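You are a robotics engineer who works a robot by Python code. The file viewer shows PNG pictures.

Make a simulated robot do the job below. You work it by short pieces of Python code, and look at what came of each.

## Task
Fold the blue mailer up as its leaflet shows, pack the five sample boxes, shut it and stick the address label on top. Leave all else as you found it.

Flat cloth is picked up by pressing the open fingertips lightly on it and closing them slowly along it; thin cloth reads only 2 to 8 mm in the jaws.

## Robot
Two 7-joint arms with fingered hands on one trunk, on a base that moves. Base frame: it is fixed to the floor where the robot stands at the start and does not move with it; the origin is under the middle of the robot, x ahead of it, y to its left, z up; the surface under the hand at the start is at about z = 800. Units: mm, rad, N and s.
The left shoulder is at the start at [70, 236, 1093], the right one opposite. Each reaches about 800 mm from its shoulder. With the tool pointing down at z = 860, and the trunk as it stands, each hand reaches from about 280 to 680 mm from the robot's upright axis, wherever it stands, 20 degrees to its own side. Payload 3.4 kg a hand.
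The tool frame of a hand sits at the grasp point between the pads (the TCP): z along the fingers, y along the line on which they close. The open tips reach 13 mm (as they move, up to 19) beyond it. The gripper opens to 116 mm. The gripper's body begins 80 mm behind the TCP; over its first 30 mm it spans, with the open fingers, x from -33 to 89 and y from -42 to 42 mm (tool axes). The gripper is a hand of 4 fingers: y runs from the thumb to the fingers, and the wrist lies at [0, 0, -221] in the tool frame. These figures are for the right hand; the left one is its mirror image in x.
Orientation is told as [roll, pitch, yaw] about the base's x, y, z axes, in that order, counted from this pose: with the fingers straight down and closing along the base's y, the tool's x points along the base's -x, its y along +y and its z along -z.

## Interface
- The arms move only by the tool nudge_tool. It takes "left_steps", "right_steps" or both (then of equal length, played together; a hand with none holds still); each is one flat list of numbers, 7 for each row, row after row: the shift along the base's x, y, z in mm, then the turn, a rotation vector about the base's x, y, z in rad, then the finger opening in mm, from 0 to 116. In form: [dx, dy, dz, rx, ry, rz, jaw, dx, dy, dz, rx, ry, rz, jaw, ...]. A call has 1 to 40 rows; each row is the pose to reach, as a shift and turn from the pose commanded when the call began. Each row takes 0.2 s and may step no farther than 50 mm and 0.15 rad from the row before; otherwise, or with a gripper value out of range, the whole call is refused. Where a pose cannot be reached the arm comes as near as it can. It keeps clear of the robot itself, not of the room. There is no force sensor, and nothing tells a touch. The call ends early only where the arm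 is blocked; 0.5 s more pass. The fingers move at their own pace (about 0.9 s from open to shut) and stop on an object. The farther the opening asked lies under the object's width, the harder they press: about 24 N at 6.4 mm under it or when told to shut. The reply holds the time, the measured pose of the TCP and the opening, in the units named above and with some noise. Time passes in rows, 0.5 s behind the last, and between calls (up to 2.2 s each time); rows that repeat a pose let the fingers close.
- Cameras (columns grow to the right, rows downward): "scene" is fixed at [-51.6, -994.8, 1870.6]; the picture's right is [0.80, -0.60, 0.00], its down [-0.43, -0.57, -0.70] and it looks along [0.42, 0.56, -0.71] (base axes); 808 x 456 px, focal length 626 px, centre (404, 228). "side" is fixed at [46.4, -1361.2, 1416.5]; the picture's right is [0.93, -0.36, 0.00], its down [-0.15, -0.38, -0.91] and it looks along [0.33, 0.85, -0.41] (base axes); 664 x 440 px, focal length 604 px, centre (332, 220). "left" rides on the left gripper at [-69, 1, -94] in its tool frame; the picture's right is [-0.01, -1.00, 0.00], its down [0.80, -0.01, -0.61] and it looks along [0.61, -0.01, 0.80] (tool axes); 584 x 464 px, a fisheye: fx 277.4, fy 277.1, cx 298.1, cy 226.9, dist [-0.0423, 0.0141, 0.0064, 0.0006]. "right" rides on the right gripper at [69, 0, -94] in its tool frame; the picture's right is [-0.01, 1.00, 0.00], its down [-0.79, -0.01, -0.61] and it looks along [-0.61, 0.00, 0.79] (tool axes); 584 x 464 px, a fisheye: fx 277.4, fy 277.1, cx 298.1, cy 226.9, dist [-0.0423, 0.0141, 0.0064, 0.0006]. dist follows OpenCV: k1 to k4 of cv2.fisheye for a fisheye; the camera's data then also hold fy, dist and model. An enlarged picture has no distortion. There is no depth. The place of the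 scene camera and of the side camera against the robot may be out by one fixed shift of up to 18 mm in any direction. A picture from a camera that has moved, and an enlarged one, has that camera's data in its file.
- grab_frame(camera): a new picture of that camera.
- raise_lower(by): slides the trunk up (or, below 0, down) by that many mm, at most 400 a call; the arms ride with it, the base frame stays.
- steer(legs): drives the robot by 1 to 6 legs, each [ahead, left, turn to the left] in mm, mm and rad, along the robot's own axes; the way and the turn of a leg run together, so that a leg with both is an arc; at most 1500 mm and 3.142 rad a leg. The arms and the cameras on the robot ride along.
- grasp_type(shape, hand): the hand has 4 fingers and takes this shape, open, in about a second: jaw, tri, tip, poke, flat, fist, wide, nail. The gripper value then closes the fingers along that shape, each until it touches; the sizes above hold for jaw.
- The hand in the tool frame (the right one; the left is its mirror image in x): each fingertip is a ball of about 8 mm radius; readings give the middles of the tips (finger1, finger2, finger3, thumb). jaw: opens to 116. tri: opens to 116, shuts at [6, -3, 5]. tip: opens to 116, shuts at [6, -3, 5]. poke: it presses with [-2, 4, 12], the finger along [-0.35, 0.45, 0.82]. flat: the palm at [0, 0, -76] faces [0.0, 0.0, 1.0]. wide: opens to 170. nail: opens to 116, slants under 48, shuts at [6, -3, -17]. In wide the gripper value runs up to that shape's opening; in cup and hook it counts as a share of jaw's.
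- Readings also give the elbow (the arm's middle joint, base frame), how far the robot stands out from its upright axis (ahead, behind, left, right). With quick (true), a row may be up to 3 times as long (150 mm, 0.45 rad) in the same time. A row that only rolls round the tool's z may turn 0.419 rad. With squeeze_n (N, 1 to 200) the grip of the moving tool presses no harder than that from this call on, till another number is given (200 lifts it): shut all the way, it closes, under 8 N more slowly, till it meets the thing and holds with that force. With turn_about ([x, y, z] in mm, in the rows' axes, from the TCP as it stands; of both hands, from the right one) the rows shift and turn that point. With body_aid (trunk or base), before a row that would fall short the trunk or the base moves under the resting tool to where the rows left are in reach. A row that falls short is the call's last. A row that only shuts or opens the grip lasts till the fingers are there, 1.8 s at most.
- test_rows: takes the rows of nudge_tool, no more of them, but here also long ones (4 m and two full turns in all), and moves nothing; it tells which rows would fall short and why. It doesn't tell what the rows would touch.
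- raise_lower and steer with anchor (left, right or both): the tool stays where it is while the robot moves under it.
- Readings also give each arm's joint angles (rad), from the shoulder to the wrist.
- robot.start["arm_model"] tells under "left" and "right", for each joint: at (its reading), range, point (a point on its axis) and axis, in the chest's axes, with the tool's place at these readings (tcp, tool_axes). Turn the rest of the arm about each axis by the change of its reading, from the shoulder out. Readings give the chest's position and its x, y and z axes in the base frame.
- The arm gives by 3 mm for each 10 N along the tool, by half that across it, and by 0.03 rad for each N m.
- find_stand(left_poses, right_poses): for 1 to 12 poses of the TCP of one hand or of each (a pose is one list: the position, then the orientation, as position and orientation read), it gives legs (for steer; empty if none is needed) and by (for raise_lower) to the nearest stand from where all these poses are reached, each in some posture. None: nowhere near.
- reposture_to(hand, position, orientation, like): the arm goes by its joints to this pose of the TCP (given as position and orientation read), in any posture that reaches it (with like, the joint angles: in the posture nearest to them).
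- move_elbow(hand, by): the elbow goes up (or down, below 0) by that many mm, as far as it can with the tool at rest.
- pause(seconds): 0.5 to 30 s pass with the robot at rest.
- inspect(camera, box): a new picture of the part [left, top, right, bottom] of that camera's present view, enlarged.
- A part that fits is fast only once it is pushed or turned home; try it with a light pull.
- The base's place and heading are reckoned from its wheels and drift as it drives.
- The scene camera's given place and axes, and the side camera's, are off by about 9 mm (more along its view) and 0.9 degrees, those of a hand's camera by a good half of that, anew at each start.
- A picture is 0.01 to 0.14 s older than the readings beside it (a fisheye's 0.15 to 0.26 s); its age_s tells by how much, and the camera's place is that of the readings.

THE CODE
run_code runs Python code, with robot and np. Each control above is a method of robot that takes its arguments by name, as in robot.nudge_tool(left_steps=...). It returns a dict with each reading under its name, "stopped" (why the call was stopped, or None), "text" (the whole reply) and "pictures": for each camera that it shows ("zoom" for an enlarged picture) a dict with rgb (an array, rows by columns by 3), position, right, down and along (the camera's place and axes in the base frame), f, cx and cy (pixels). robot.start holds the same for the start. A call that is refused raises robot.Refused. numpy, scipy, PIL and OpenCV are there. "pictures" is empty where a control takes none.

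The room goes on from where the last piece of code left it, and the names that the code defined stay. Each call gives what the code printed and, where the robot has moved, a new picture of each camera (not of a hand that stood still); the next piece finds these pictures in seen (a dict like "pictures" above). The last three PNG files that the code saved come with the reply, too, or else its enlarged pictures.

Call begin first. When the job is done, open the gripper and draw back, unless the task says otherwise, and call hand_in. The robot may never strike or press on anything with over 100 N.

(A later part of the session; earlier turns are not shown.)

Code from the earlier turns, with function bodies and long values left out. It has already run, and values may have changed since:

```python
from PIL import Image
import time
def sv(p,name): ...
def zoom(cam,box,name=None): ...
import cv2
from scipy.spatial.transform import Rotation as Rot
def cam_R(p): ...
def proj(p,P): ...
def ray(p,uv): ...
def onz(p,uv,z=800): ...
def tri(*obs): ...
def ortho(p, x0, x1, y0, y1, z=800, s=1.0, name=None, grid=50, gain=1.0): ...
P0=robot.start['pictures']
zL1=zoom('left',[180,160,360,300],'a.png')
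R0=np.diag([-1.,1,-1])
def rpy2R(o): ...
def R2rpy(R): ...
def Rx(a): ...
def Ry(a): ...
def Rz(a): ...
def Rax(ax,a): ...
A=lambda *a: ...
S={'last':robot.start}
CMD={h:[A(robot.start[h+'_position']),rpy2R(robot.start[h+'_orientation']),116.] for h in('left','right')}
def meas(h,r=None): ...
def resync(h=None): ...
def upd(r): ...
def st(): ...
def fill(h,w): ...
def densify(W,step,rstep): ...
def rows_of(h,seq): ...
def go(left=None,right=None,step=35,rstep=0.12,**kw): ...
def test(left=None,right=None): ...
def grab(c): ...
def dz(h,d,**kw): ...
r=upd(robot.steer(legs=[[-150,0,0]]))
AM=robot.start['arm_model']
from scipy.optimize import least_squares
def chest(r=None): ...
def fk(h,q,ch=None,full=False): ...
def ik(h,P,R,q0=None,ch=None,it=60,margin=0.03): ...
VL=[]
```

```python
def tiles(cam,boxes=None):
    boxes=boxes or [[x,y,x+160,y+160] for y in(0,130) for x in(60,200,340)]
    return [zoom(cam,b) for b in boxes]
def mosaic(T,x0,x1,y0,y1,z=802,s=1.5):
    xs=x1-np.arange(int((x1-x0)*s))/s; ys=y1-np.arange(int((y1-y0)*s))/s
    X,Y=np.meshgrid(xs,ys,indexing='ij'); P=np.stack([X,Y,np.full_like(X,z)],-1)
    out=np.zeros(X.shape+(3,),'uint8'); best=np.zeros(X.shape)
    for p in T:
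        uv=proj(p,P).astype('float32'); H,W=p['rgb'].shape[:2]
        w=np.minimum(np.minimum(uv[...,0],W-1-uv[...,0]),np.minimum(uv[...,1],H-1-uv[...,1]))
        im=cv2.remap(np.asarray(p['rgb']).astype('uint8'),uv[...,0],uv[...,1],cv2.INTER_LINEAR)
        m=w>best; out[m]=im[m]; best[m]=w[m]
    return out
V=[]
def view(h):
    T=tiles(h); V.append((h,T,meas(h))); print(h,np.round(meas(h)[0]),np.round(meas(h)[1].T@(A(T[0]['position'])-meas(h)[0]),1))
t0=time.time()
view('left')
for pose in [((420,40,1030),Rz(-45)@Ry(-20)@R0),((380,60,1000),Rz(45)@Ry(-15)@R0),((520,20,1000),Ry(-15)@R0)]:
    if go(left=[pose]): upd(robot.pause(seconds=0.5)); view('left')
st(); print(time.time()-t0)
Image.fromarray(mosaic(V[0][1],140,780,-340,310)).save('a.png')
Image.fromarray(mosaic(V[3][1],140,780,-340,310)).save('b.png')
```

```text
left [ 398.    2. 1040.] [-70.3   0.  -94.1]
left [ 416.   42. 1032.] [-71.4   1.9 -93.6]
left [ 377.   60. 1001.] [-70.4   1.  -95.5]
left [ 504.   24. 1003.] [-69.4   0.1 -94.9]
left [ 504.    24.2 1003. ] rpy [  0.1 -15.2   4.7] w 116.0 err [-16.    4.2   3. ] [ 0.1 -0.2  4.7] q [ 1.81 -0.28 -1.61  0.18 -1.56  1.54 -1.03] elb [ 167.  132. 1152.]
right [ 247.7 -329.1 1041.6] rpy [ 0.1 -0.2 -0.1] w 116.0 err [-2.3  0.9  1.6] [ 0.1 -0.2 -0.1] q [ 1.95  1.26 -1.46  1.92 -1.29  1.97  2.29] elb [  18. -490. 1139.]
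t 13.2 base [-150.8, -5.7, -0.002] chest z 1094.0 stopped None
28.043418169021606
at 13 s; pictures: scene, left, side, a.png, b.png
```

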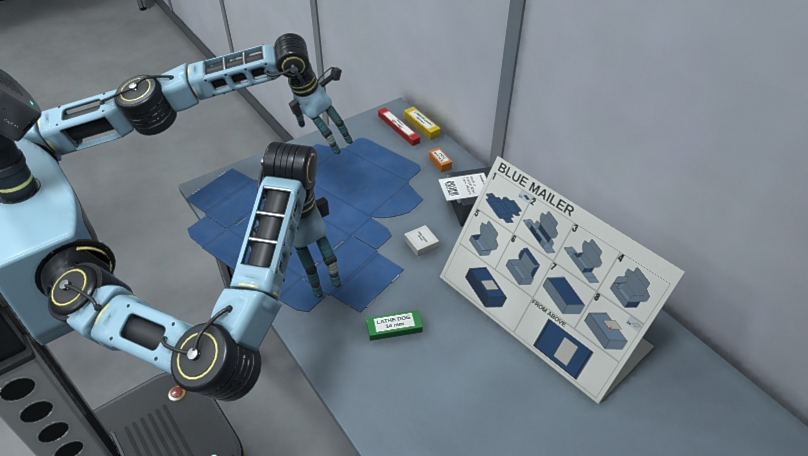

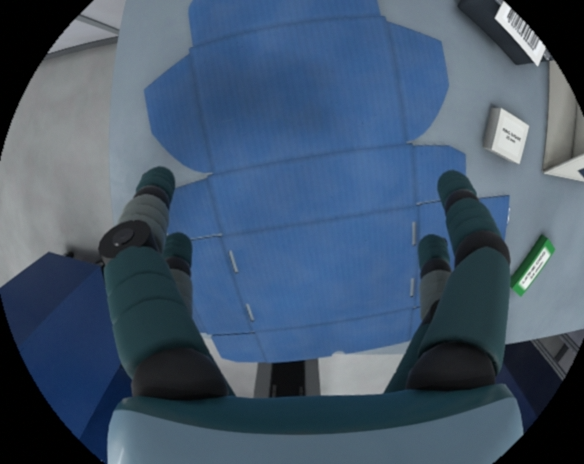

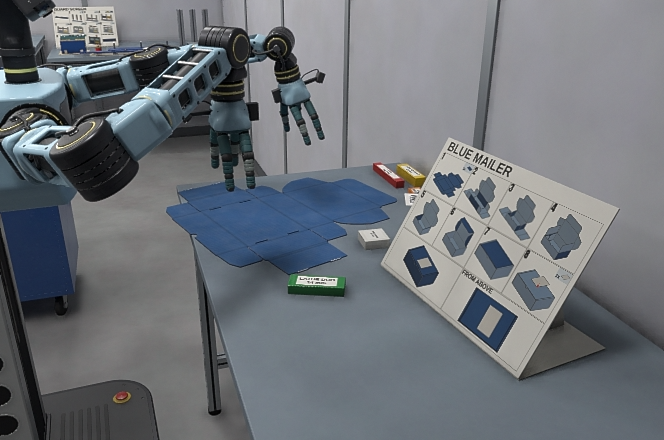

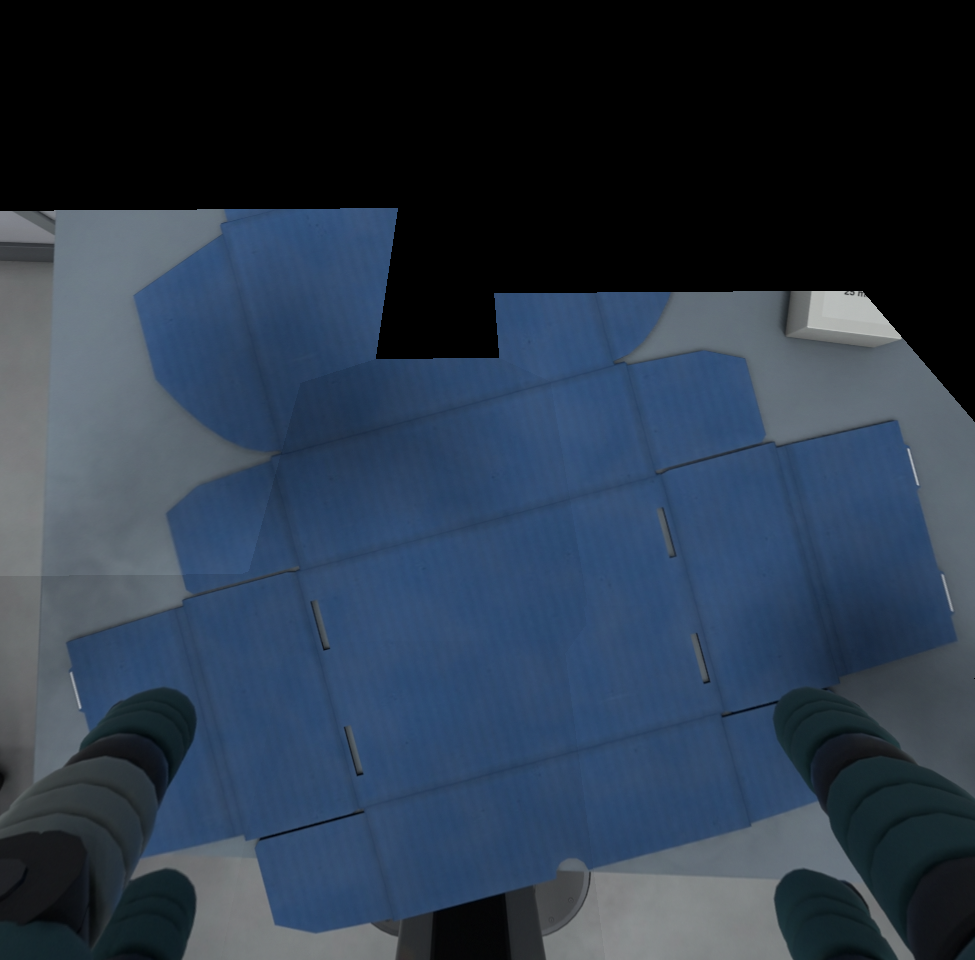

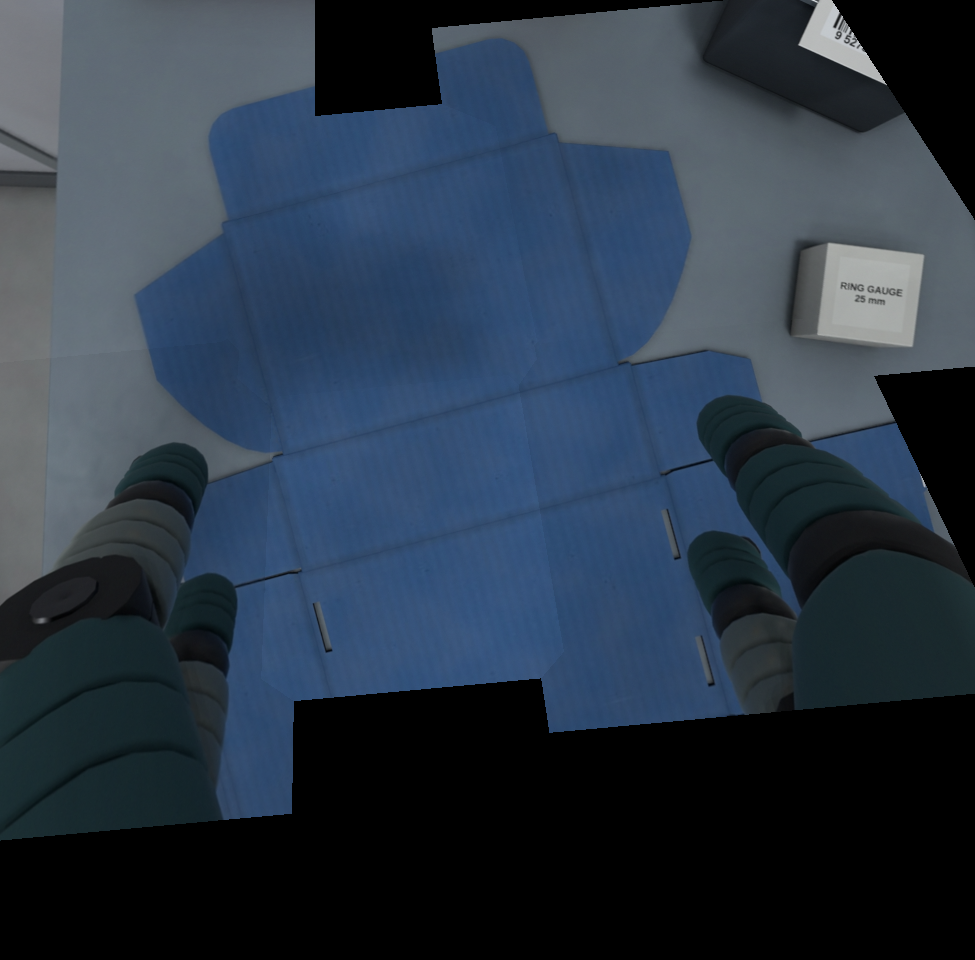

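```python
STD=('time','left_','right_','trunk travel','robot x','stands out','chest ')
def extra(r): return [l for l in r['text'].split('\n') if not l.startswith(STD)]
def go(left=None,right=None,step=35,rstep=0.12,**kw):
    W={h:fill(h,w) for h,w in(('left',left),('right',right)) if w}
    D=densify(W,step,rstep); n=len(next(iter(D.values())))
    for i in range(0,n,40):
        r=upd(robot.nudge_tool(**{h+'_steps':rows_of(h,D[h][i:i+40]) for h in D},**kw))
        ex=extra(r)
        if ex: print('NOTE',ex)
        if r['stopped'] or any('short' in l or 'block' in l for l in ex):
            print('STOPPED',r['stopped'])
            for h in D: resync(h); CMD[h][2]=D[h][min(i+39,n-1)][2]
            return False
        for h in D: CMD[h]=list(D[h][min(i+39,n-1)])
    return True
resync()
go(left=[((300,330,1040),Rz(30)@R0)])
for pose in [((280,-60,1000),Rz(0)@Ry(15)@R0),((330,-120,1000),Rz(90)@Ry(10)@R0),((400,-60,990),Rz(170)@Ry(15)@R0)]:
    if go(right=[pose]): upd(robot.pause(seconds=0.5)); view('right')
st()
Image.fromarray(mosaic(V[4][1],140,780,-340,310)).save('a.png')
```

```text
NOTE ["left joints allow a turn about the tool's z of: [2.443, -3.316]"]
NOTE ["right joints allow a turn about the tool's z of: [0.698, -5.76]"]
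right [ 284.  -59. 1000.] [ 71.7  -0.6 -94.7]
NOTE ["right joints allow a turn about the tool's z of: [2.269, -4.014]"]
right [ 331. -121. 1000.] [ 70.6   1.2 -93.3]
NOTE ["right joints allow a turn about the tool's z of: [3.316, -2.618]"]
right [400. -59. 989.] [ 70.1   2.1 -95. ]
left [ 297.8  330.9 1037.1] rpy [-0.2  0.2 29.9] w 116.0 err [-2.2  0.9 -2.9] [-0.3  0.1 -0.1] q [ 1.88  1.14 -1.44  1.72 -1.37  1.96 -0.42] elb [  52.  469. 1144.]
right [399.7 -59.2 988.9] rpy [ -0.2  14.9 170. ] w 116.0 err [-0.3  0.8 -1.1] [0.2 0.1 0. ] q [ 1.86  0.35 -1.62  1.43 -1.56  1.57 -0.33] elb [ 175. -305. 1170.]
t 28.0 base [-150.8, -5.7, -0.002] chest z 1094.9 stopped None
at 28 s; pictures: scene, right, left, side, a.png
```

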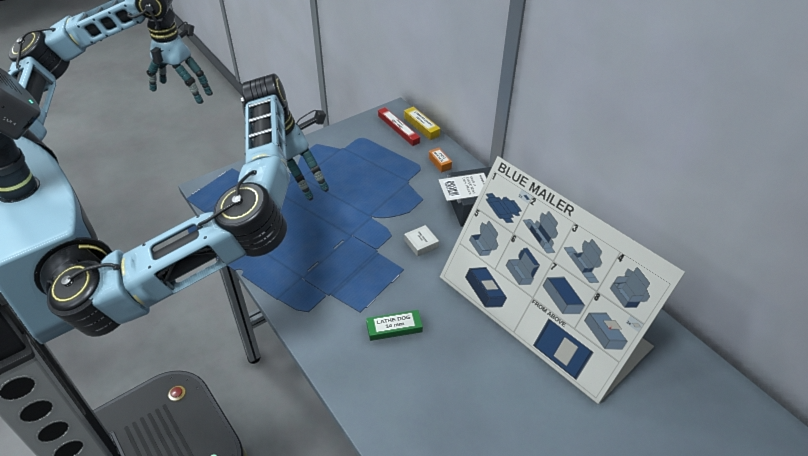

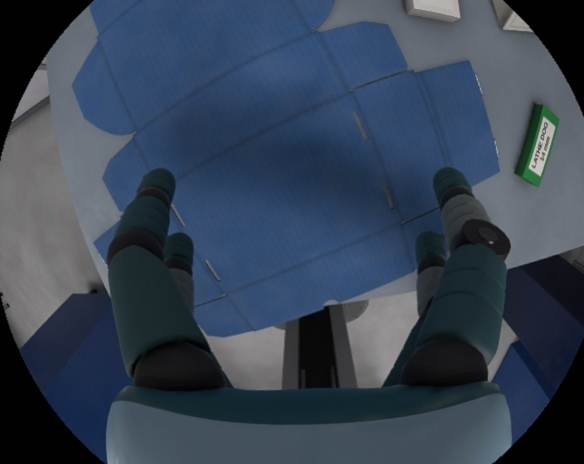

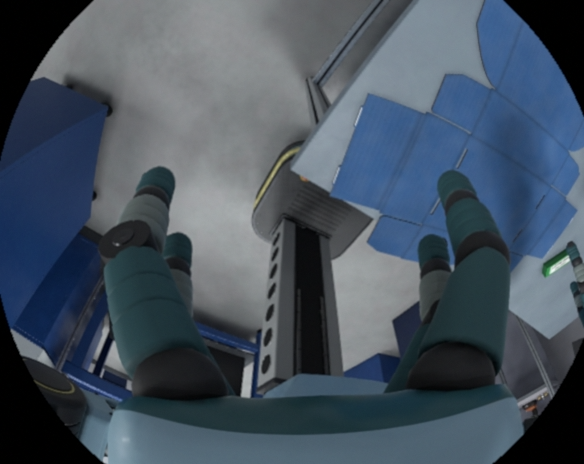

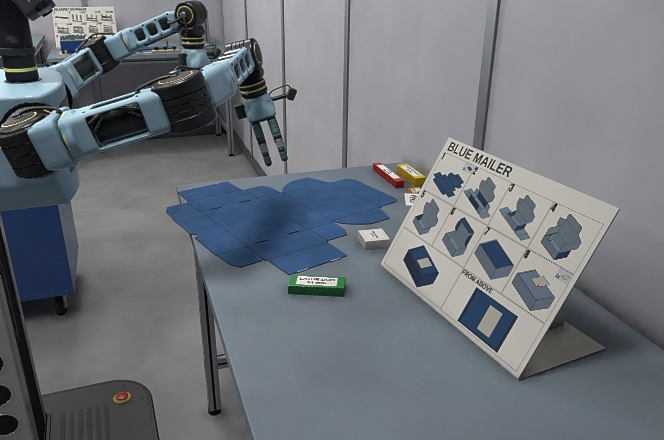

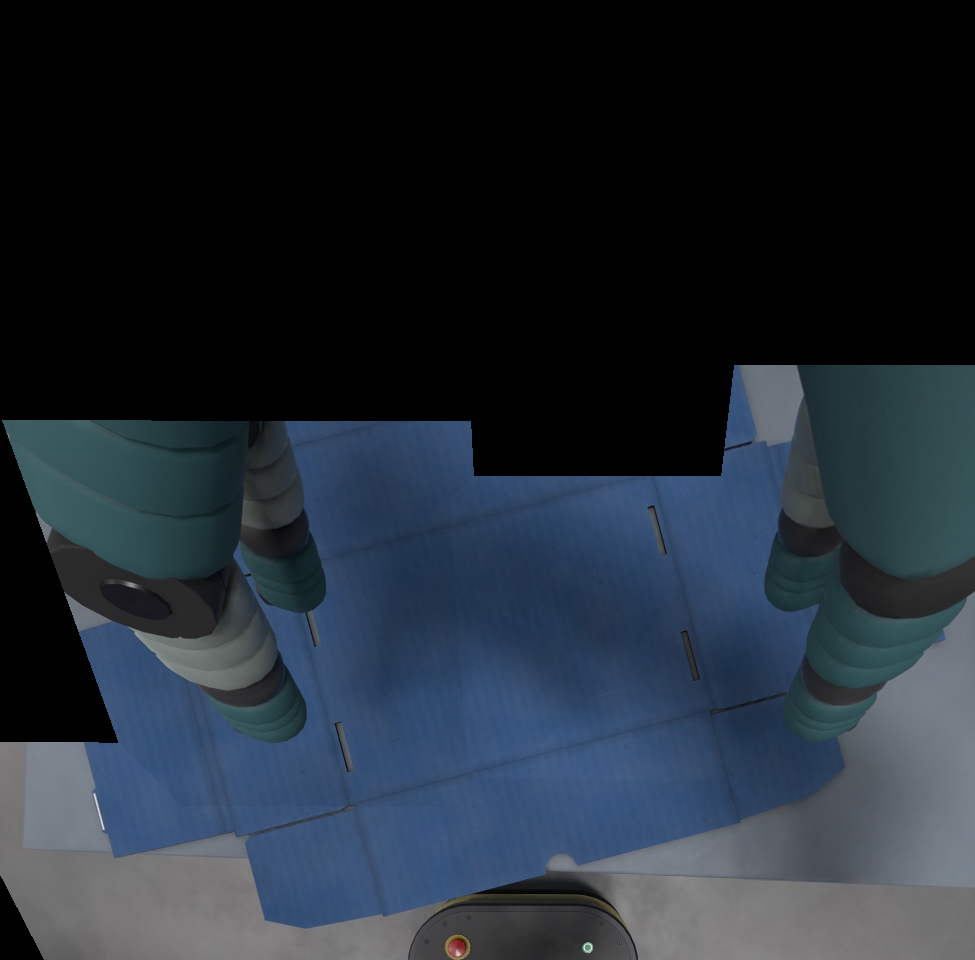

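```python
X0,X1,Y0,Y1,SS=140,780,-340,310,1.5
def px2w(c,r): return A(X1-r/SS,Y1-c/SS,802)
M=[mosaic(v[1],X0,X1,Y0,Y1) for v in V]
def blue(im):
    f=im.astype('float32'); return np.clip(((f[...,2]-f[...,0])/(f[...,2]+f[...,0]+8)-0.12)/0.15,0,1)
B=[blue(m) for m in M]
feats=[(0,320,624),(0,354,750),(0,667,532),(0,700,657),(0,572,862),(0,135,296),(0,272,455),(0,625,362),(0,168,513),(0,746,357),(0,896,421),(0,956,639),(0,68,642),(0,275,924),(0,256,842),(0,185,598),(0,770,442),(3,555,135),(3,668,151),(3,224,228)]
OBS=[]
for fi,(k,c,r) in enumerate(feats):
    t=B[k][r-30:r+31,max(c-18,0):c+19]
    for j in range(len(V)):
        r0=max(r-55,0);c0=max(c-45,0); w=B[j][r0:r+56,c0:c+46]; raw=M[j][r0:r+56,c0:c+46]
        if (raw.sum(-1)==0).mean()>0.02: continue
        if w.shape[0]<=t.shape[0] or w.shape[1]<=t.shape[1]: continue
        res=cv2.matchTemplate(w,t,cv2.TM_CCOEFF_NORMED); _,mx,_,(cc,rr)=cv2.minMaxLoc(res)
        if mx>(0.78 if fi<4 else 0.93): OBS.append((fi,j,px2w(c0+cc+18,r0+rr+30),mx))
print(len(OBS))
CAMT={h:(meas(h,robot.start)[1].T@(A(P0[h]['position'])-meas(h,robot.start)[0])) for h in('left','right')}
def applycal(p,c):
    q=dict(p); Rc=cam_R(p).T; Rn=Rc@Rot.from_rotvec(c[3:6]/1000).as_matrix()
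    q['position']=A(p['position'])+Rc@c[:3]; q['right'],q['down'],q['along']=Rn.T; return q
def resid(x):
    cal={'left':x[:6],'right':x[6:12]}; z=x[12]; F=x[13:].reshape(-1,2); o=[]
    for fi,j,P,mx in OBS:
        p=V[j][1][0]; Rc=cam_R(p).T; d=Rc.T@(P-A(p['position'])); q=applycal(p,cal[V[j][0]]); dw=cam_R(q).T@d
        Q=q['position']+dw*(z-q['position'][2])/dw[2]; o+=list(Q[:2]-F[fi])
    o+=list(x[:3]/4)+list(x[3:6]/8)+list(x[6:9]/4)+list(x[9:12]/8)+list((F-F0).ravel()*0.001)
    return np.array(o)
F0=np.array([px2w(c,r)[:2] for k,c,r in feats])
sol=least_squares(resid,np.r_[np.zeros(12),802,F0.ravel()],loss='soft_l1')
print(np.round(sol.x[:13],1)); rs=resid(sol.x)[:2*len(OBS)].reshape(-1,2)
for j in range(len(V)):
    m=[i for i,o in enumerate(OBS) if o[1]==j]; print(j,len(m),np.round(rs[m].mean(0),1),np.round(np.abs(rs[m]).max(0),1))
FE=sol.x[13:].reshape(-1,2); print(np.round(FE,1))
```

```text
80
[ 2.000e-01  1.000e-01  2.500e+00  9.900e+00 -1.360e+01  6.400e+00
 -7.000e-01 -0.000e+00  1.400e+00  4.900e+00 -7.100e+00  7.100e+00
  7.982e+02]
0 17 [ 0.  -0.2] [0.5 1.2]
1 14 [0.6 0.4] [2.2 1.1]
2 8 [ 0.5 -0. ] [0.8 0.5]
3 10 [-0.6 -0.3] [1.7 0.9]
4 8 [ 0.1 -0.4] [1.  1.1]
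5 9 [-1.3 -0.2] [3.4 1.4]
6 14 [0.  0.4] [0.7 1. ]
[[ 366.   100.7]
 [ 282.    79. ]
 [ 425.2 -132.4]
 [ 341.6 -153.2]
 [ 206.8  -65.6]
 [ 588.9  224.7]
 [ 480.1  132.1]
 [ 539.3 -106. ]
 [ 442.1  203. ]
 [ 541.7 -186.6]
 [ 497.  -285.8]
 [ 351.9 -322.6]
 [ 356.1  271.4]
 [ 167.6  133.1]
 [ 222.   144.8]
 [ 385.   191.7]
 [ 484.3 -201.9]
 [ 691.6  -59. ]
 [ 678.8 -133.9]
 [ 633.7  165. ]]
at 28 s; pictures: none, as the robot has not moved
```

```python
CAL={'left':sol.x[:6].copy(),'right':sol.x[6:12].copy()}; ZB=798.2
BX={'c':A(353.7,-26.5,ZB),'th':14.3}
def W(*p): return BX['c']+Rz(BX['th'])@A(*p)
def Wi(P): return Rz(-BX['th'])@(A(P)-BX['c'])
def WR(R): return Rz(BX['th'])@R
def mosB(T,a0,a1,b0,b1,z=0,s=2,grid=20,name=None,gain=1.3):
    xs=a1-np.arange(int((a1-a0)*s))/s; ys=b1-np.arange(int((b1-b0)*s))/s
    X,Y=np.meshgrid(xs,ys,indexing='ij'); P=np.stack([X,Y,np.full_like(X,z)],-1)@Rz(BX['th']).T+BX['c']
    out=np.zeros(X.shape+(3,),'uint8'); best=np.zeros(X.shape)
    for p in T:
        uv=proj(p,P).astype('float32'); H,W_=p['rgb'].shape[:2]
        w=np.minimum(np.minimum(uv[...,0],W_-1-uv[...,0]),np.minimum(uv[...,1],H-1-uv[...,1]))
        im=cv2.remap(np.asarray(p['rgb']).astype('uint8'),uv[...,0],uv[...,1],cv2.INTER_LINEAR)
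        m=w>best; out[m]=im[m]; best[m]=w[m]
    out=np.clip(out*gain,0,255).astype('uint8')
    if grid:
        for x in range(int(np.ceil(a0/grid)*grid),int(a1)+1,grid):
            r=int(round((a1-x)*s)); cv2.putText(out,str(x),(2,r-2),0,0.35,(255,255,0),1)
            for y in range(int(np.ceil(b0/grid)*grid),int(b1)+1,grid):
                c=int(round((b1-y)*s)); cv2.circle(out,(c,r),1,(255,255,0),-1)
        for y in range(int(np.ceil(b0/grid)*grid),int(b1)+1,grid):
            c=int(round((b1-y)*s)); cv2.putText(out,str(y),(c-10,12),0,0.35,(255,255,0),1)
    if name: Image.fromarray(out).save(name)
    return out
def cT(j): return [applycal(p,CAL[V[j][0]]) for p in V[j][1]]
mosB(cT(0),-180,180,-310,10,s=3,name='a.png'); mosB(cT(3),60,420,-220,220,s=2.3,name='b.png'); mosB(cT(6),-100,180,-310,-90,s=4,name='c.png')
for f in FE: print(np.round(Wi([*f,ZB])[:2],1),end=' ')
```

```text
[ 43.3 120.2] [-43.4 119.9] [  43.1 -120.2] [ -43.  -119.8] [-152.1   -1.6] [289.9 185.3] [161.6 122.4] [ 160.3 -122.9] [142.4 200.5] [ 142.6 -201.6] [  74.8 -286.6] [ -74.8 -286.5] [ 75.9 288. ] [-141.   200.6] [-85.3 198.6] [ 84.2 203.7] [  83.2 -202.2] [ 319.5 -114.9] [ 288.4 -184.4] [318.6 116.4]
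at 28 s; pictures: a.png, b.png, c.png
```

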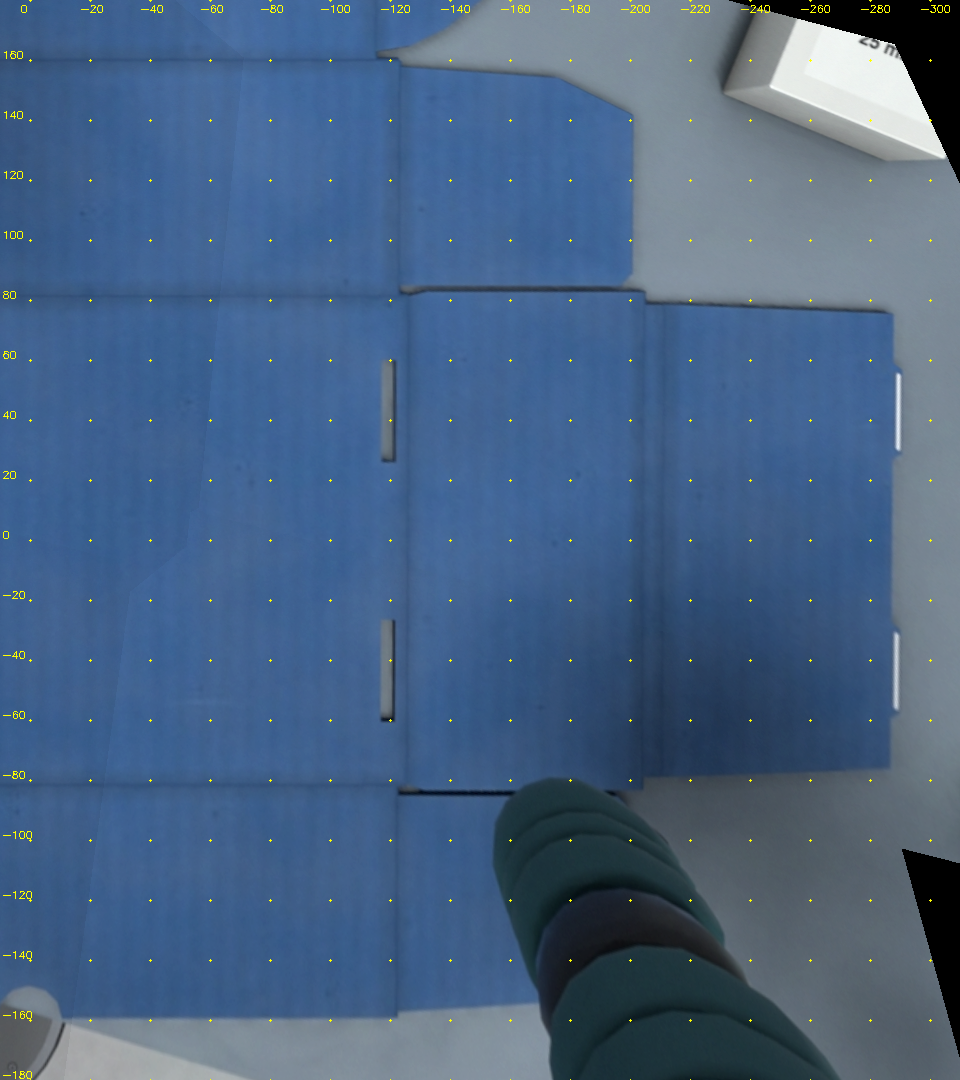

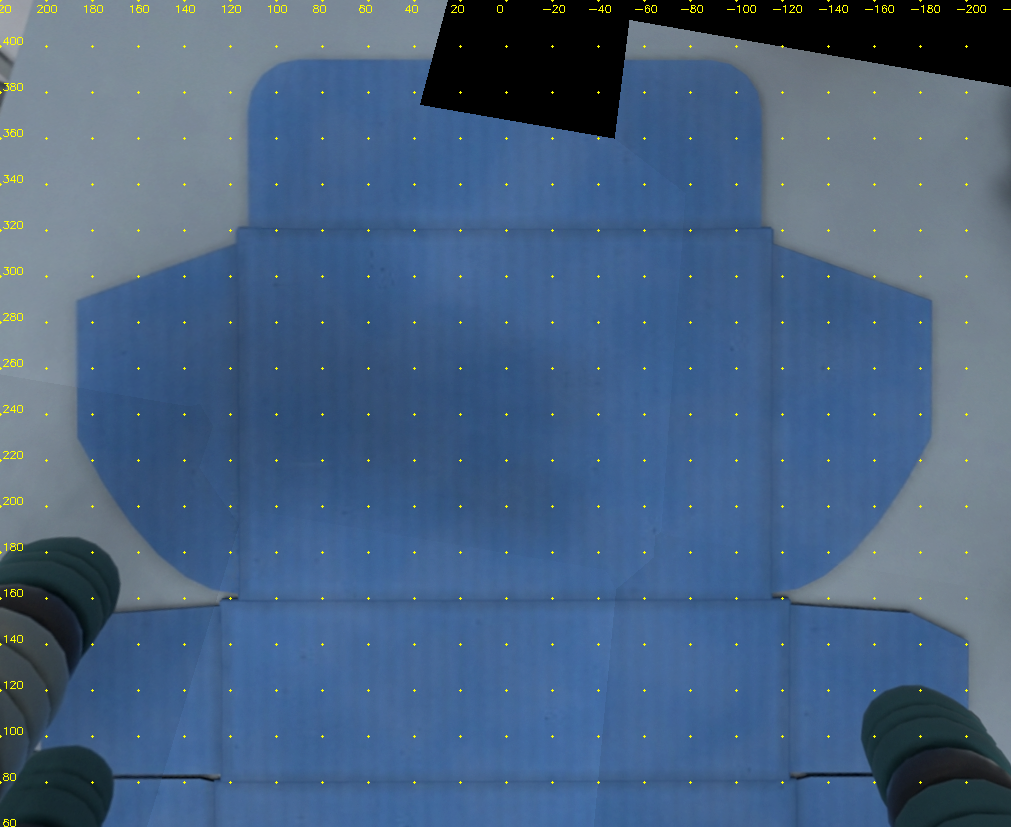

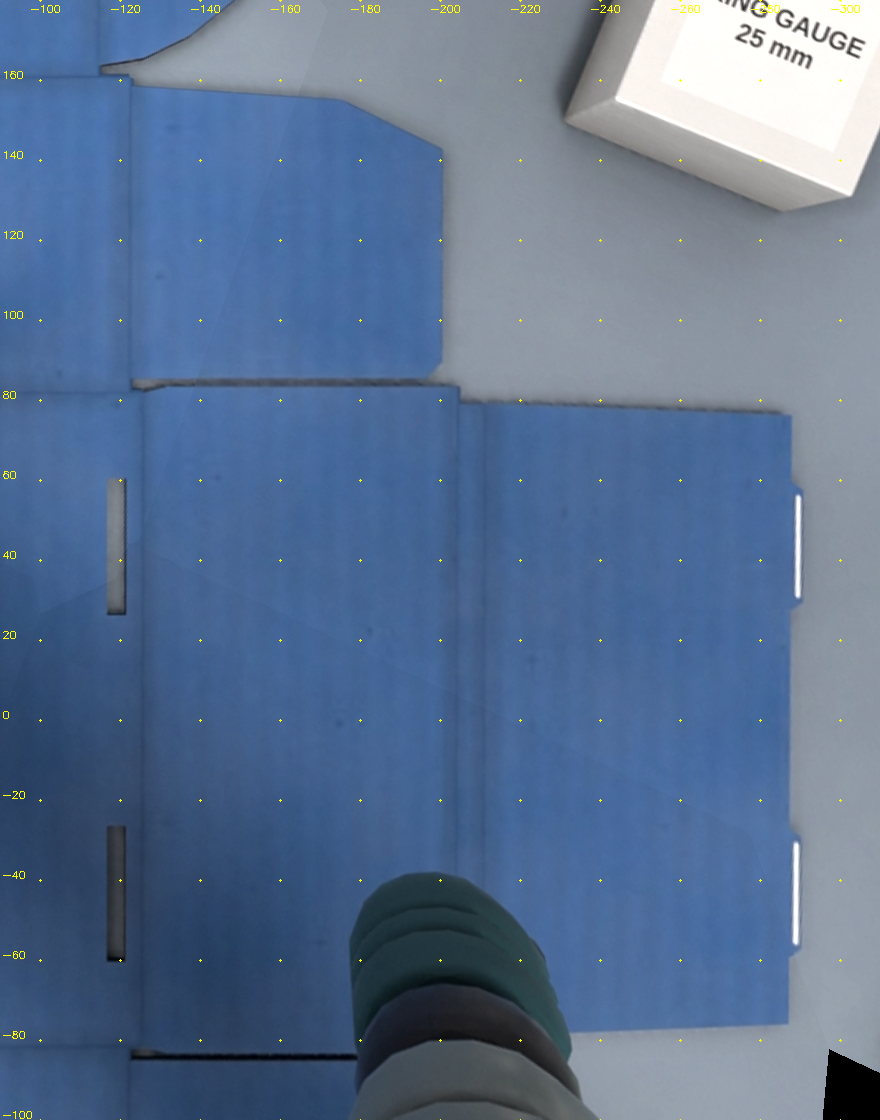

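```python
def zpt(cam,P,half,name=None):
    p=P0[cam] if cam in('scene','side') else grab(cam)
    uv=proj(p,A(P)); H,W_=p['rgb'].shape[:2]
    hx=half*W_/H if cam in('scene','side') else half
    return zoom(cam,[int(max(uv[0]-hx,0)),int(max(uv[1]-half,0)),int(min(uv[0]+hx,W_)),int(min(uv[1]+half,H))],name)
def shape(h,s):
    r=upd(robot.grasp_type(shape=s,hand=h)); CMD[h][2]=116.; return r
def jaw(h,w,**kw): return go(**{h:[(None,None,w),(None,None,w)]},**kw)
def tips(h): return np.array(S['last'][h+'_fingertips'])
go(right=[((330,-250,930),Rz(78)@R0)])
ims=[]
def snap(lbl):
    p=zpt('side',meas('right')[0]+A(0,0,50),55); im=np.asarray(p['rgb'])[:,160:500].copy(); im=np.clip(im*1.5,0,255).astype('uint8'); cv2.putText(im,lbl,(5,20),0,0.6,(255,255,0),2); ims.append(im); print(lbl,S['last']['right_width'],tips('right').tolist())
snap('jaw116'); jaw('right',50); snap('jaw50'); jaw('right',0); snap('jaw0')
shape('right','nail'); jaw('right',48); snap('nail48'); jaw('right',30); snap('nail30'); jaw('right',10); snap('nail10')
shape('right','poke'); snap('poke'); shape('right','flat'); snap('flat')
Image.fromarray(np.vstack([np.hstack(ims[:4]),np.hstack(ims[4:])])).save('a.png')
```

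```text
NOTE ["right joints allow a turn about the tool's z of: [1.92, -4.014]"]
jaw116 116.0 [[19.1, 65.6, 4.9], [-19.5, 66.2, 5.1], [-19.3, -66.2, 5.4], [19.2, -66.8, 5.0]]
NOTE ["right joints allow a turn about the tool's z of: [1.92, -4.014]"]
jaw50 48.9 [[18.4, 32.9, 4.5], [-18.8, 32.5, 4.4], [-18.7, -32.6, 4.8], [18.6, -32.5, 5.2]]
NOTE ["right joints allow a turn about the tool's z of: [1.92, -4.014]"]
jaw0 0.0 [[18.3, 7.2, 4.1], [-18.9, 3.7, 4.4], [-19.9, -5.2, 3.8], [19.3, -4.2, 4.6]]
NOTE ["right joints allow a turn about the tool's z of: [1.92, -4.014]"]
nail48 48.5 [[18.1, 29.0, -13.2], [-18.1, 28.7, -12.2], [-19.0, -28.9, -13.5], [18.2, -28.5, -13.2]]
NOTE ["right joints allow a turn about the tool's z of: [1.92, -4.014]"]
nail30 30.1 [[19.5, 22.7, -17.7], [-19.3, 23.1, -17.6], [-18.8, -23.4, -18.2], [19.2, -22.9, -17.7]]
NOTE ["right joints allow a turn about the tool's z of: [1.92, -4.014]"]
nail10 9.5 [[19.1, 13.8, -17.8], [-18.6, 12.8, -17.7], [-19.0, -12.4, -17.8], [19.2, -12.7, -17.4]]
poke 0.2 [[18.4, 12.7, -16.4], [-18.9, 12.2, -16.7], [-18.3, -11.4, -16.8], [1.7, 2.4, 4.8]]
flat 0.2 [[19.4, 18.6, 13.8], [-19.1, 10.9, 13.6], [-19.1, -10.1, 13.1], [8.7, 17.6, 3.2]]
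at 45 s; pictures: scene, right, side, a.png
```

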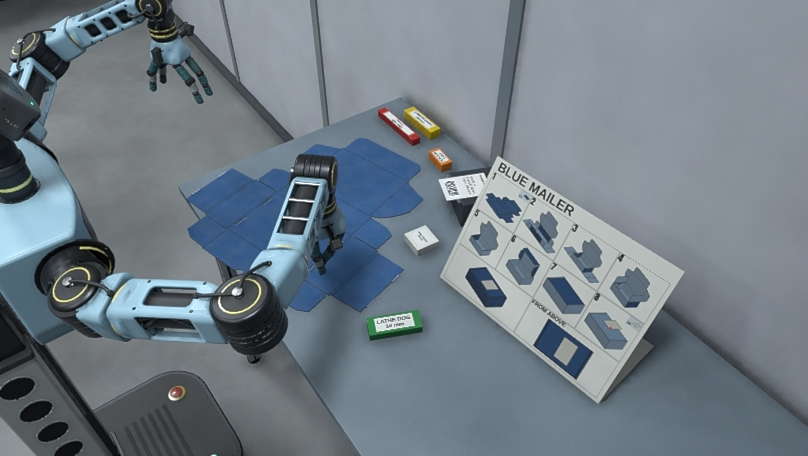

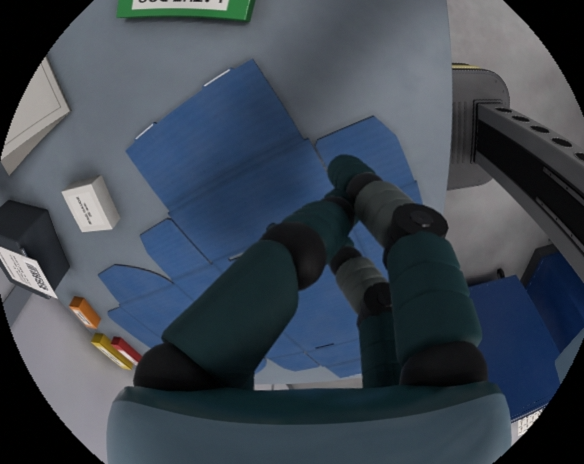

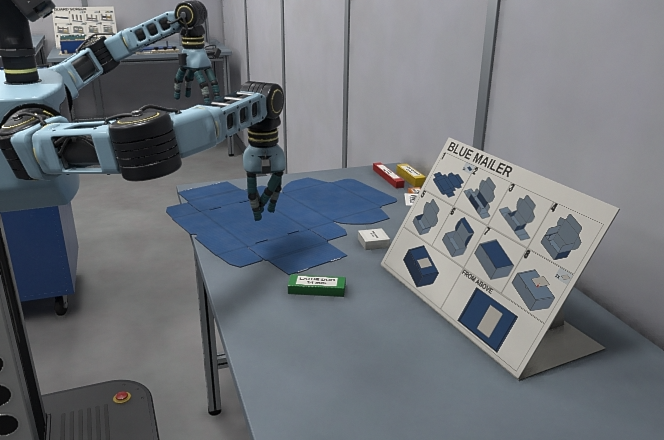

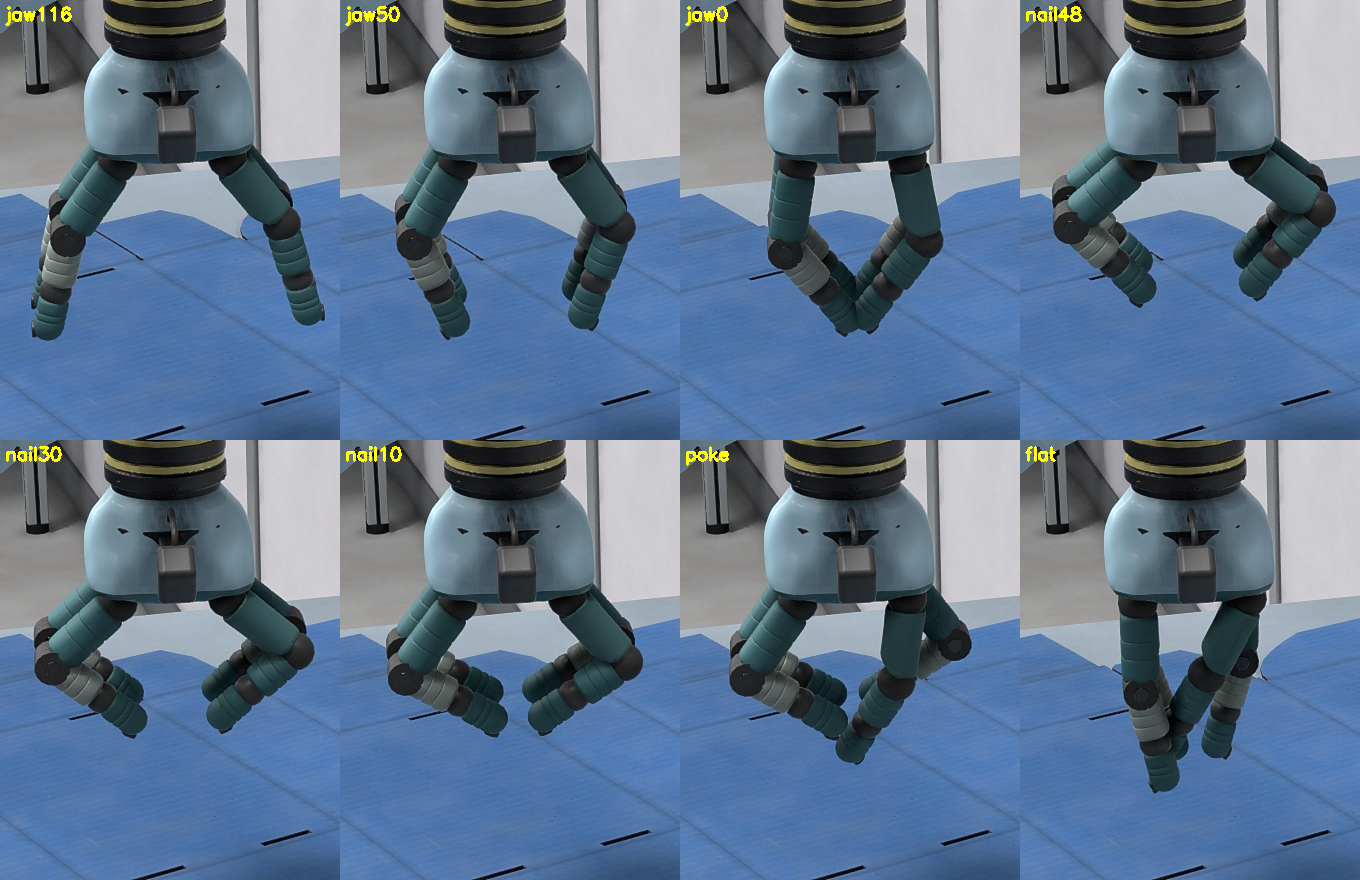

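```python
STD=('time','left_','right_','trunk travel','robot x','stands out','chest ','left joints allow','right joints allow')
shape('right','jaw')
go(right=[((280,-380,960),Rz(120)@R0,116)])
go(left=[(W(0,0,120),WR(R0),100)]); go(left=[(W(0,0,35),WR(R0),100)]); st()
def tipsW(h):
    p,R=meas(h); return tips(h)@R.T+p
base=tips('left').copy(); e0=meas('left')[0]-CMD['left'][0]
for z in [24,21,19,17,15,13,11]:
    go(left=[(W(0,0,z),)],step=5)
    e=meas('left')[0]-CMD['left'][0]
    print(z,np.round(meas('left')[0],1),np.round(e,1),np.round(tipsW('left')[:,2]-8,1),np.round((tips('left')-base)[:,1:].ravel(),1))
    if e[2]-e0[2]>2.2: break
```

```text
left [349.6 -26.2 832.4] rpy [-0.2  0.  14.1] w 100.8 err [-4.1  0.3 -0.8] [-0.2 -0.  -0.2] q [ 1.52  0.11 -1.64  1.24 -1.6   1.48 -0.2 ] elb [ 192.  236. 1079.]
right [ 280.4 -383.7  959.4] rpy [ 2.000e-01 -1.000e-01  1.203e+02] w 116.1 err [ 0.4 -3.7 -0.6] [-0.1  0.2  0.3] q [ 1.88  1.35 -1.66  1.83 -1.45  1.76 -0.03] elb [   2. -495. 1120.]
t 51.7 base [-150.8, -5.7, -0.002] chest z 1093.3 stopped None
24 [351.5 -26.9 820.5] [-2.2 -0.4 -1.7] [807.3 807.6 807.4 807.7] [0. 0. 0. 0. 0. 0. 0. 0.]
21 [350.9 -26.6 818.3] [-2.8 -0.1 -0.9] [805.1 805.4 805.2 805.5] [0. 0. 0. 0. 0. 0. 0. 0.]
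19 [351.6 -26.3 815.4] [-2.1  0.2 -1.8] [802.2 802.5 802.3 802.6] [0. 0. 0. 0. 0. 0. 0. 0.]
17 [351.7 -26.7 815.8] [-2.  -0.2  0.6] [802.6 802.9 803.  803. ] [ 0.   0.   0.   0.  -1.9 -0.3  0.   0. ]
15 [351.1 -26.6 815.1] [-2.6 -0.1  1.9] [801.9 802.2 802.3 802.3] [ 0.   0.   0.   0.  -1.9 -0.3  0.   0. ]
at 55 s; pictures: scene, right, left, side
```

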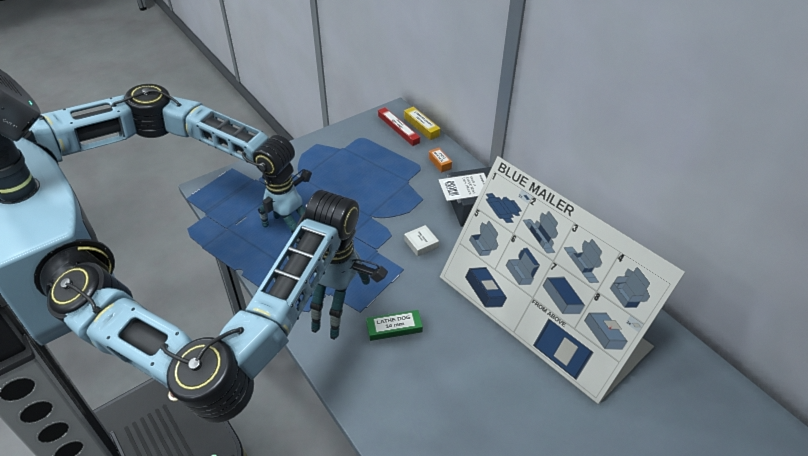

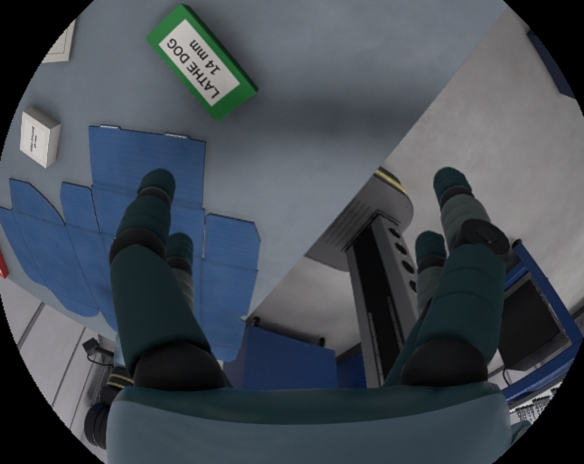

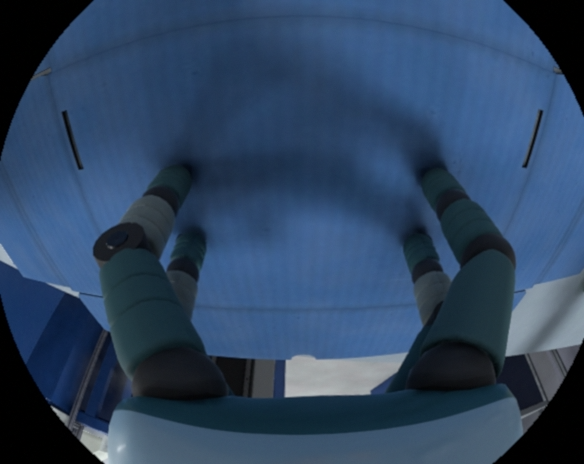

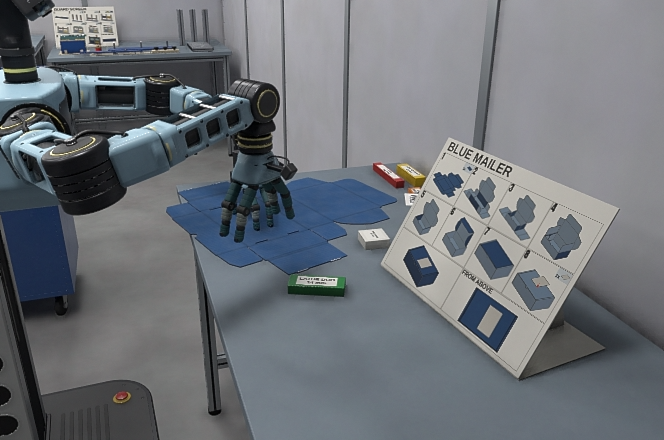

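```python
def resid2(x): 
    return np.r_[resid(x),(x[12]-802)*10]
sol=least_squares(resid2,sol.x,loss='soft_l1'); print(np.round(sol.x[:13],1)); rs=resid(sol.x)[:2*len(OBS)].reshape(-1,2); print(rs.std())
CAL={'left':sol.x[:6].copy(),'right':sol.x[6:12].copy()}; ZB=802; FE=sol.x[13:].reshape(-1,2); print(np.round(FE[:4],1),FE[:4].mean(0))
BX['c']=A(*FE[:4].mean(0),802)
def cal(p,cam): return applycal(p,CAL[cam]) if cam in CAL else p
def G(cam): return cal(grab(cam),cam)
def Z(cam,box,name=None): return cal(zoom(cam,box,name),cam)
def slots(p,show=False,rad=14):
    obs=[];mod=[]
    for a in(43.2,-43.2):
        for b in(119.5,-119.5):
            im=mosB([p],a-17-rad,a+17+rad,b-rad,b+rad,s=3,grid=0,gain=1)
            if (im.sum(-1)==0).mean()>0.3: continue
            f=im.astype('float32'); bl=(f[...,2]-f[...,0])/(f[...,2]+f[...,0]+8); med=np.median(bl); br=f[...,2]
            m=((bl<med*0.6)|(br<0.6*np.median(br))).astype('uint8')
            n,lab,stt,cen=cv2.connectedComponentsWithStats(m)
            for i in range(1,n):
                if 85<stt[i,3]<120 and 5<stt[i,2]<40 and stt[i,4]>450:
                    obs.append([a+17+rad-cen[i][1]/3,b+rad-cen[i][0]/3]); mod.append([a,b]); break
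    return np.array(obs),np.array(mod)
def refit(p,apply=True,**k):
    o,m=slots(p,**k)
    if len(o)<2: print('slots found',len(o),o-m if len(o) else ''); return
    oc=o-o.mean(0); mc=m-m.mean(0); th=np.degrees(np.arctan2((mc[:,0]*oc[:,1]-mc[:,1]*oc[:,0]).sum(),(mc*oc).sum()))
    t=o.mean(0)-Rz(th)[:2,:2]@m.mean(0); print('slots',len(o),'shift',np.round(t,1),'turn',round(th,2),'res',np.round(np.abs(m@Rz(th)[:2,:2].T+t-o).max(),1))
    if apply: BX['c']=W(t[0],t[1],0); BX['th']+=th; print('BX',np.round(BX['c'],1),round(BX['th'],2))
refit(G('left'))
p0=meas('left')[0]
go(left=[(CMD['left'][0]+A(-5,20,0),)],step=4); st()
BX['c']+=A(*(meas('left')[0]-p0)[:2],0); refit(G('left'))
```

```text
[-3.00e-01  1.90e+00  1.10e+00  1.05e+01 -1.13e+01  5.10e+00 -1.10e+00
  1.60e+00 -4.00e-01  5.50e+00 -6.00e+00  5.00e+00  8.02e+02]
0.7172768865095489
[[ 365.7  100. ]
 [ 282.2   78.3]
 [ 425.  -131.7]
 [ 342.  -152.6]] [353.72358499 -26.49989075]
slots 2 shift [ 0.1 -1. ] turn 0.03 res 0.2
BX [354.1 -27.5 802. ] 14.33
left [348.2  -7.7 815.3] rpy [-0.1  0.  14. ] w 99.4 err [-0.5 -1.2  2.1] [-0.1 -0.  -0.3] q [ 1.5   0.18 -1.66  1.31 -1.62  1.46 -0.19] elb [ 193.  259. 1072.]
right [ 279.7 -383.4  959.3] rpy [ 2.000e-01 -1.000e-01  1.203e+02] w 116.1 err [-0.3 -3.4 -0.7] [-0.1  0.2  0.3] q [ 1.88  1.34 -1.66  1.83 -1.45  1.76 -0.03] elb [   2. -495. 1120.]
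t 56.6 base [-150.8, -5.7, -0.002] chest z 1094.8 stopped None
slots found 0
at 57 s; pictures: scene, left, side
```

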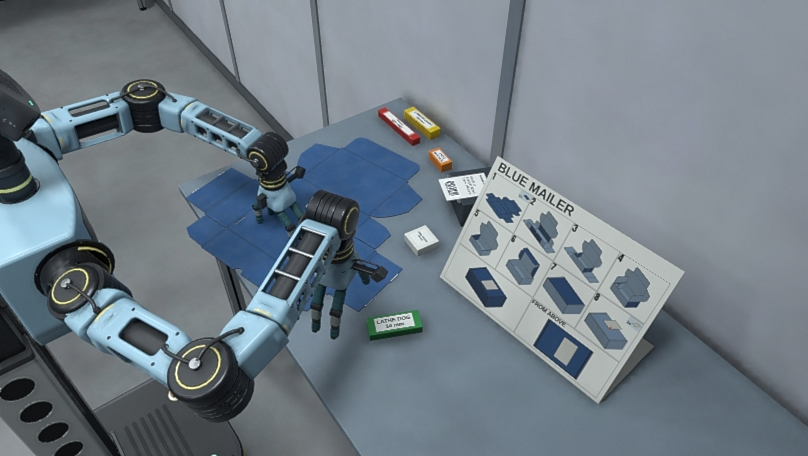

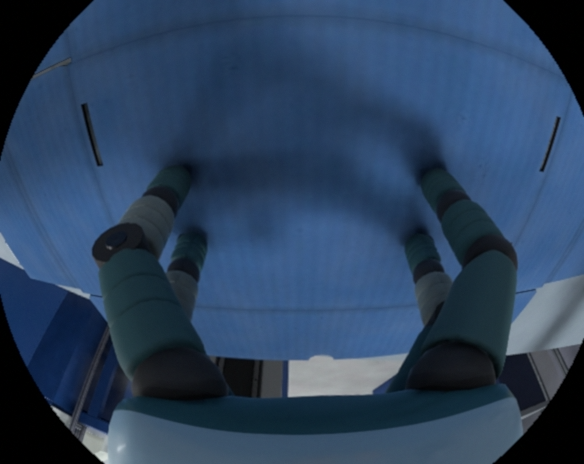

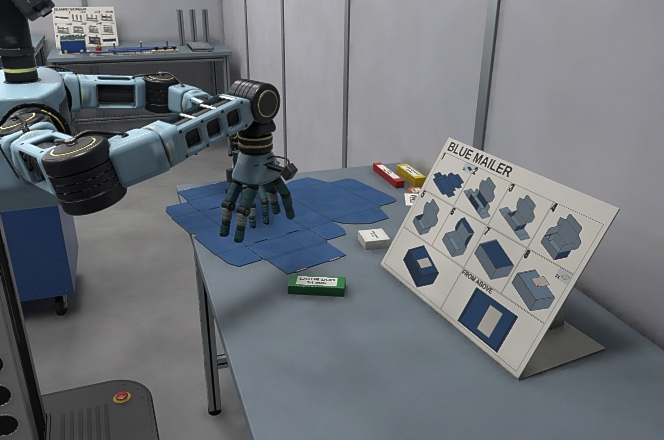

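```python
BX['c']=A(354.1,-27.5,802); refit(G('left')); print(tips('left'))
zoom('left',[130,130,250,280],'a.png')
```

```text
slots 2 shift [-1.9  4. ] turn -0.17 res 1.0
BX [351.3 -24.1 802. ] 14.16
[[-19.2  58.5   5. ]
 [ 18.8  58.6   4.7]
 [ 18.7 -58.5   5. ]
 [-18.6 -56.8   3.7]]
at 57 s; pictures: a.png
```

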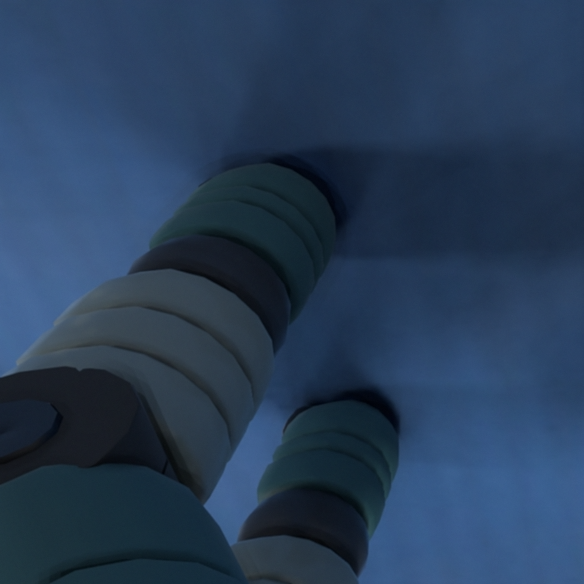

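```python
go(left=[(W(0,0,25),WR(R0)),(W(0,0,25),None,116),(W(0,0,25),None,116)],step=10); go(left=[(W(0,0,12),)],step=4); st(); refit(G('left'))
p0=meas('left')[0]
go(left=[(CMD['left'][0]+A(-3,12,0),)],step=3); print(meas('left')[0]-p0); refit(G('left')); print(tips('left'))
```

```text
left [349.7 -23.4 814.9] rpy [-0.2 -0.1 14. ] w 115.2 err [-1.6  0.7  0.9] [-0.2 -0.1 -0.2] q [ 1.5   0.12 -1.66  1.24 -1.61  1.46 -0.2 ] elb [ 194.  239. 1072.]
right [ 280.1 -382.1  957.7] rpy [ 2.000e-01 -1.000e-01  1.203e+02] w 116.1 err [ 0.1 -2.1 -2.3] [-0.1  0.2  0.3] q [ 1.88  1.34 -1.66  1.83 -1.45  1.76 -0.03] elb [   2. -495. 1120.]
t 59.8 base [-150.8, -5.7, -0.002] chest z 1094.6 stopped None
slots 2 shift [1.4 0.2] turn -0.03 res 0.2
BX [352.6 -23.5 802. ] 14.13
[-3.5 10.2 -0.5]
slots 2 shift [-1.2  1. ] turn -0.21 res 2.4
BX [351.2 -22.9 802. ] 13.92
[[-19.2  66.6   4.8]
 [ 19.1  65.6   5.3]
 [ 18.2 -65.8   5.1]
 [-19.  -66.2   5.9]]
at 61 s; pictures: scene, left, side
```

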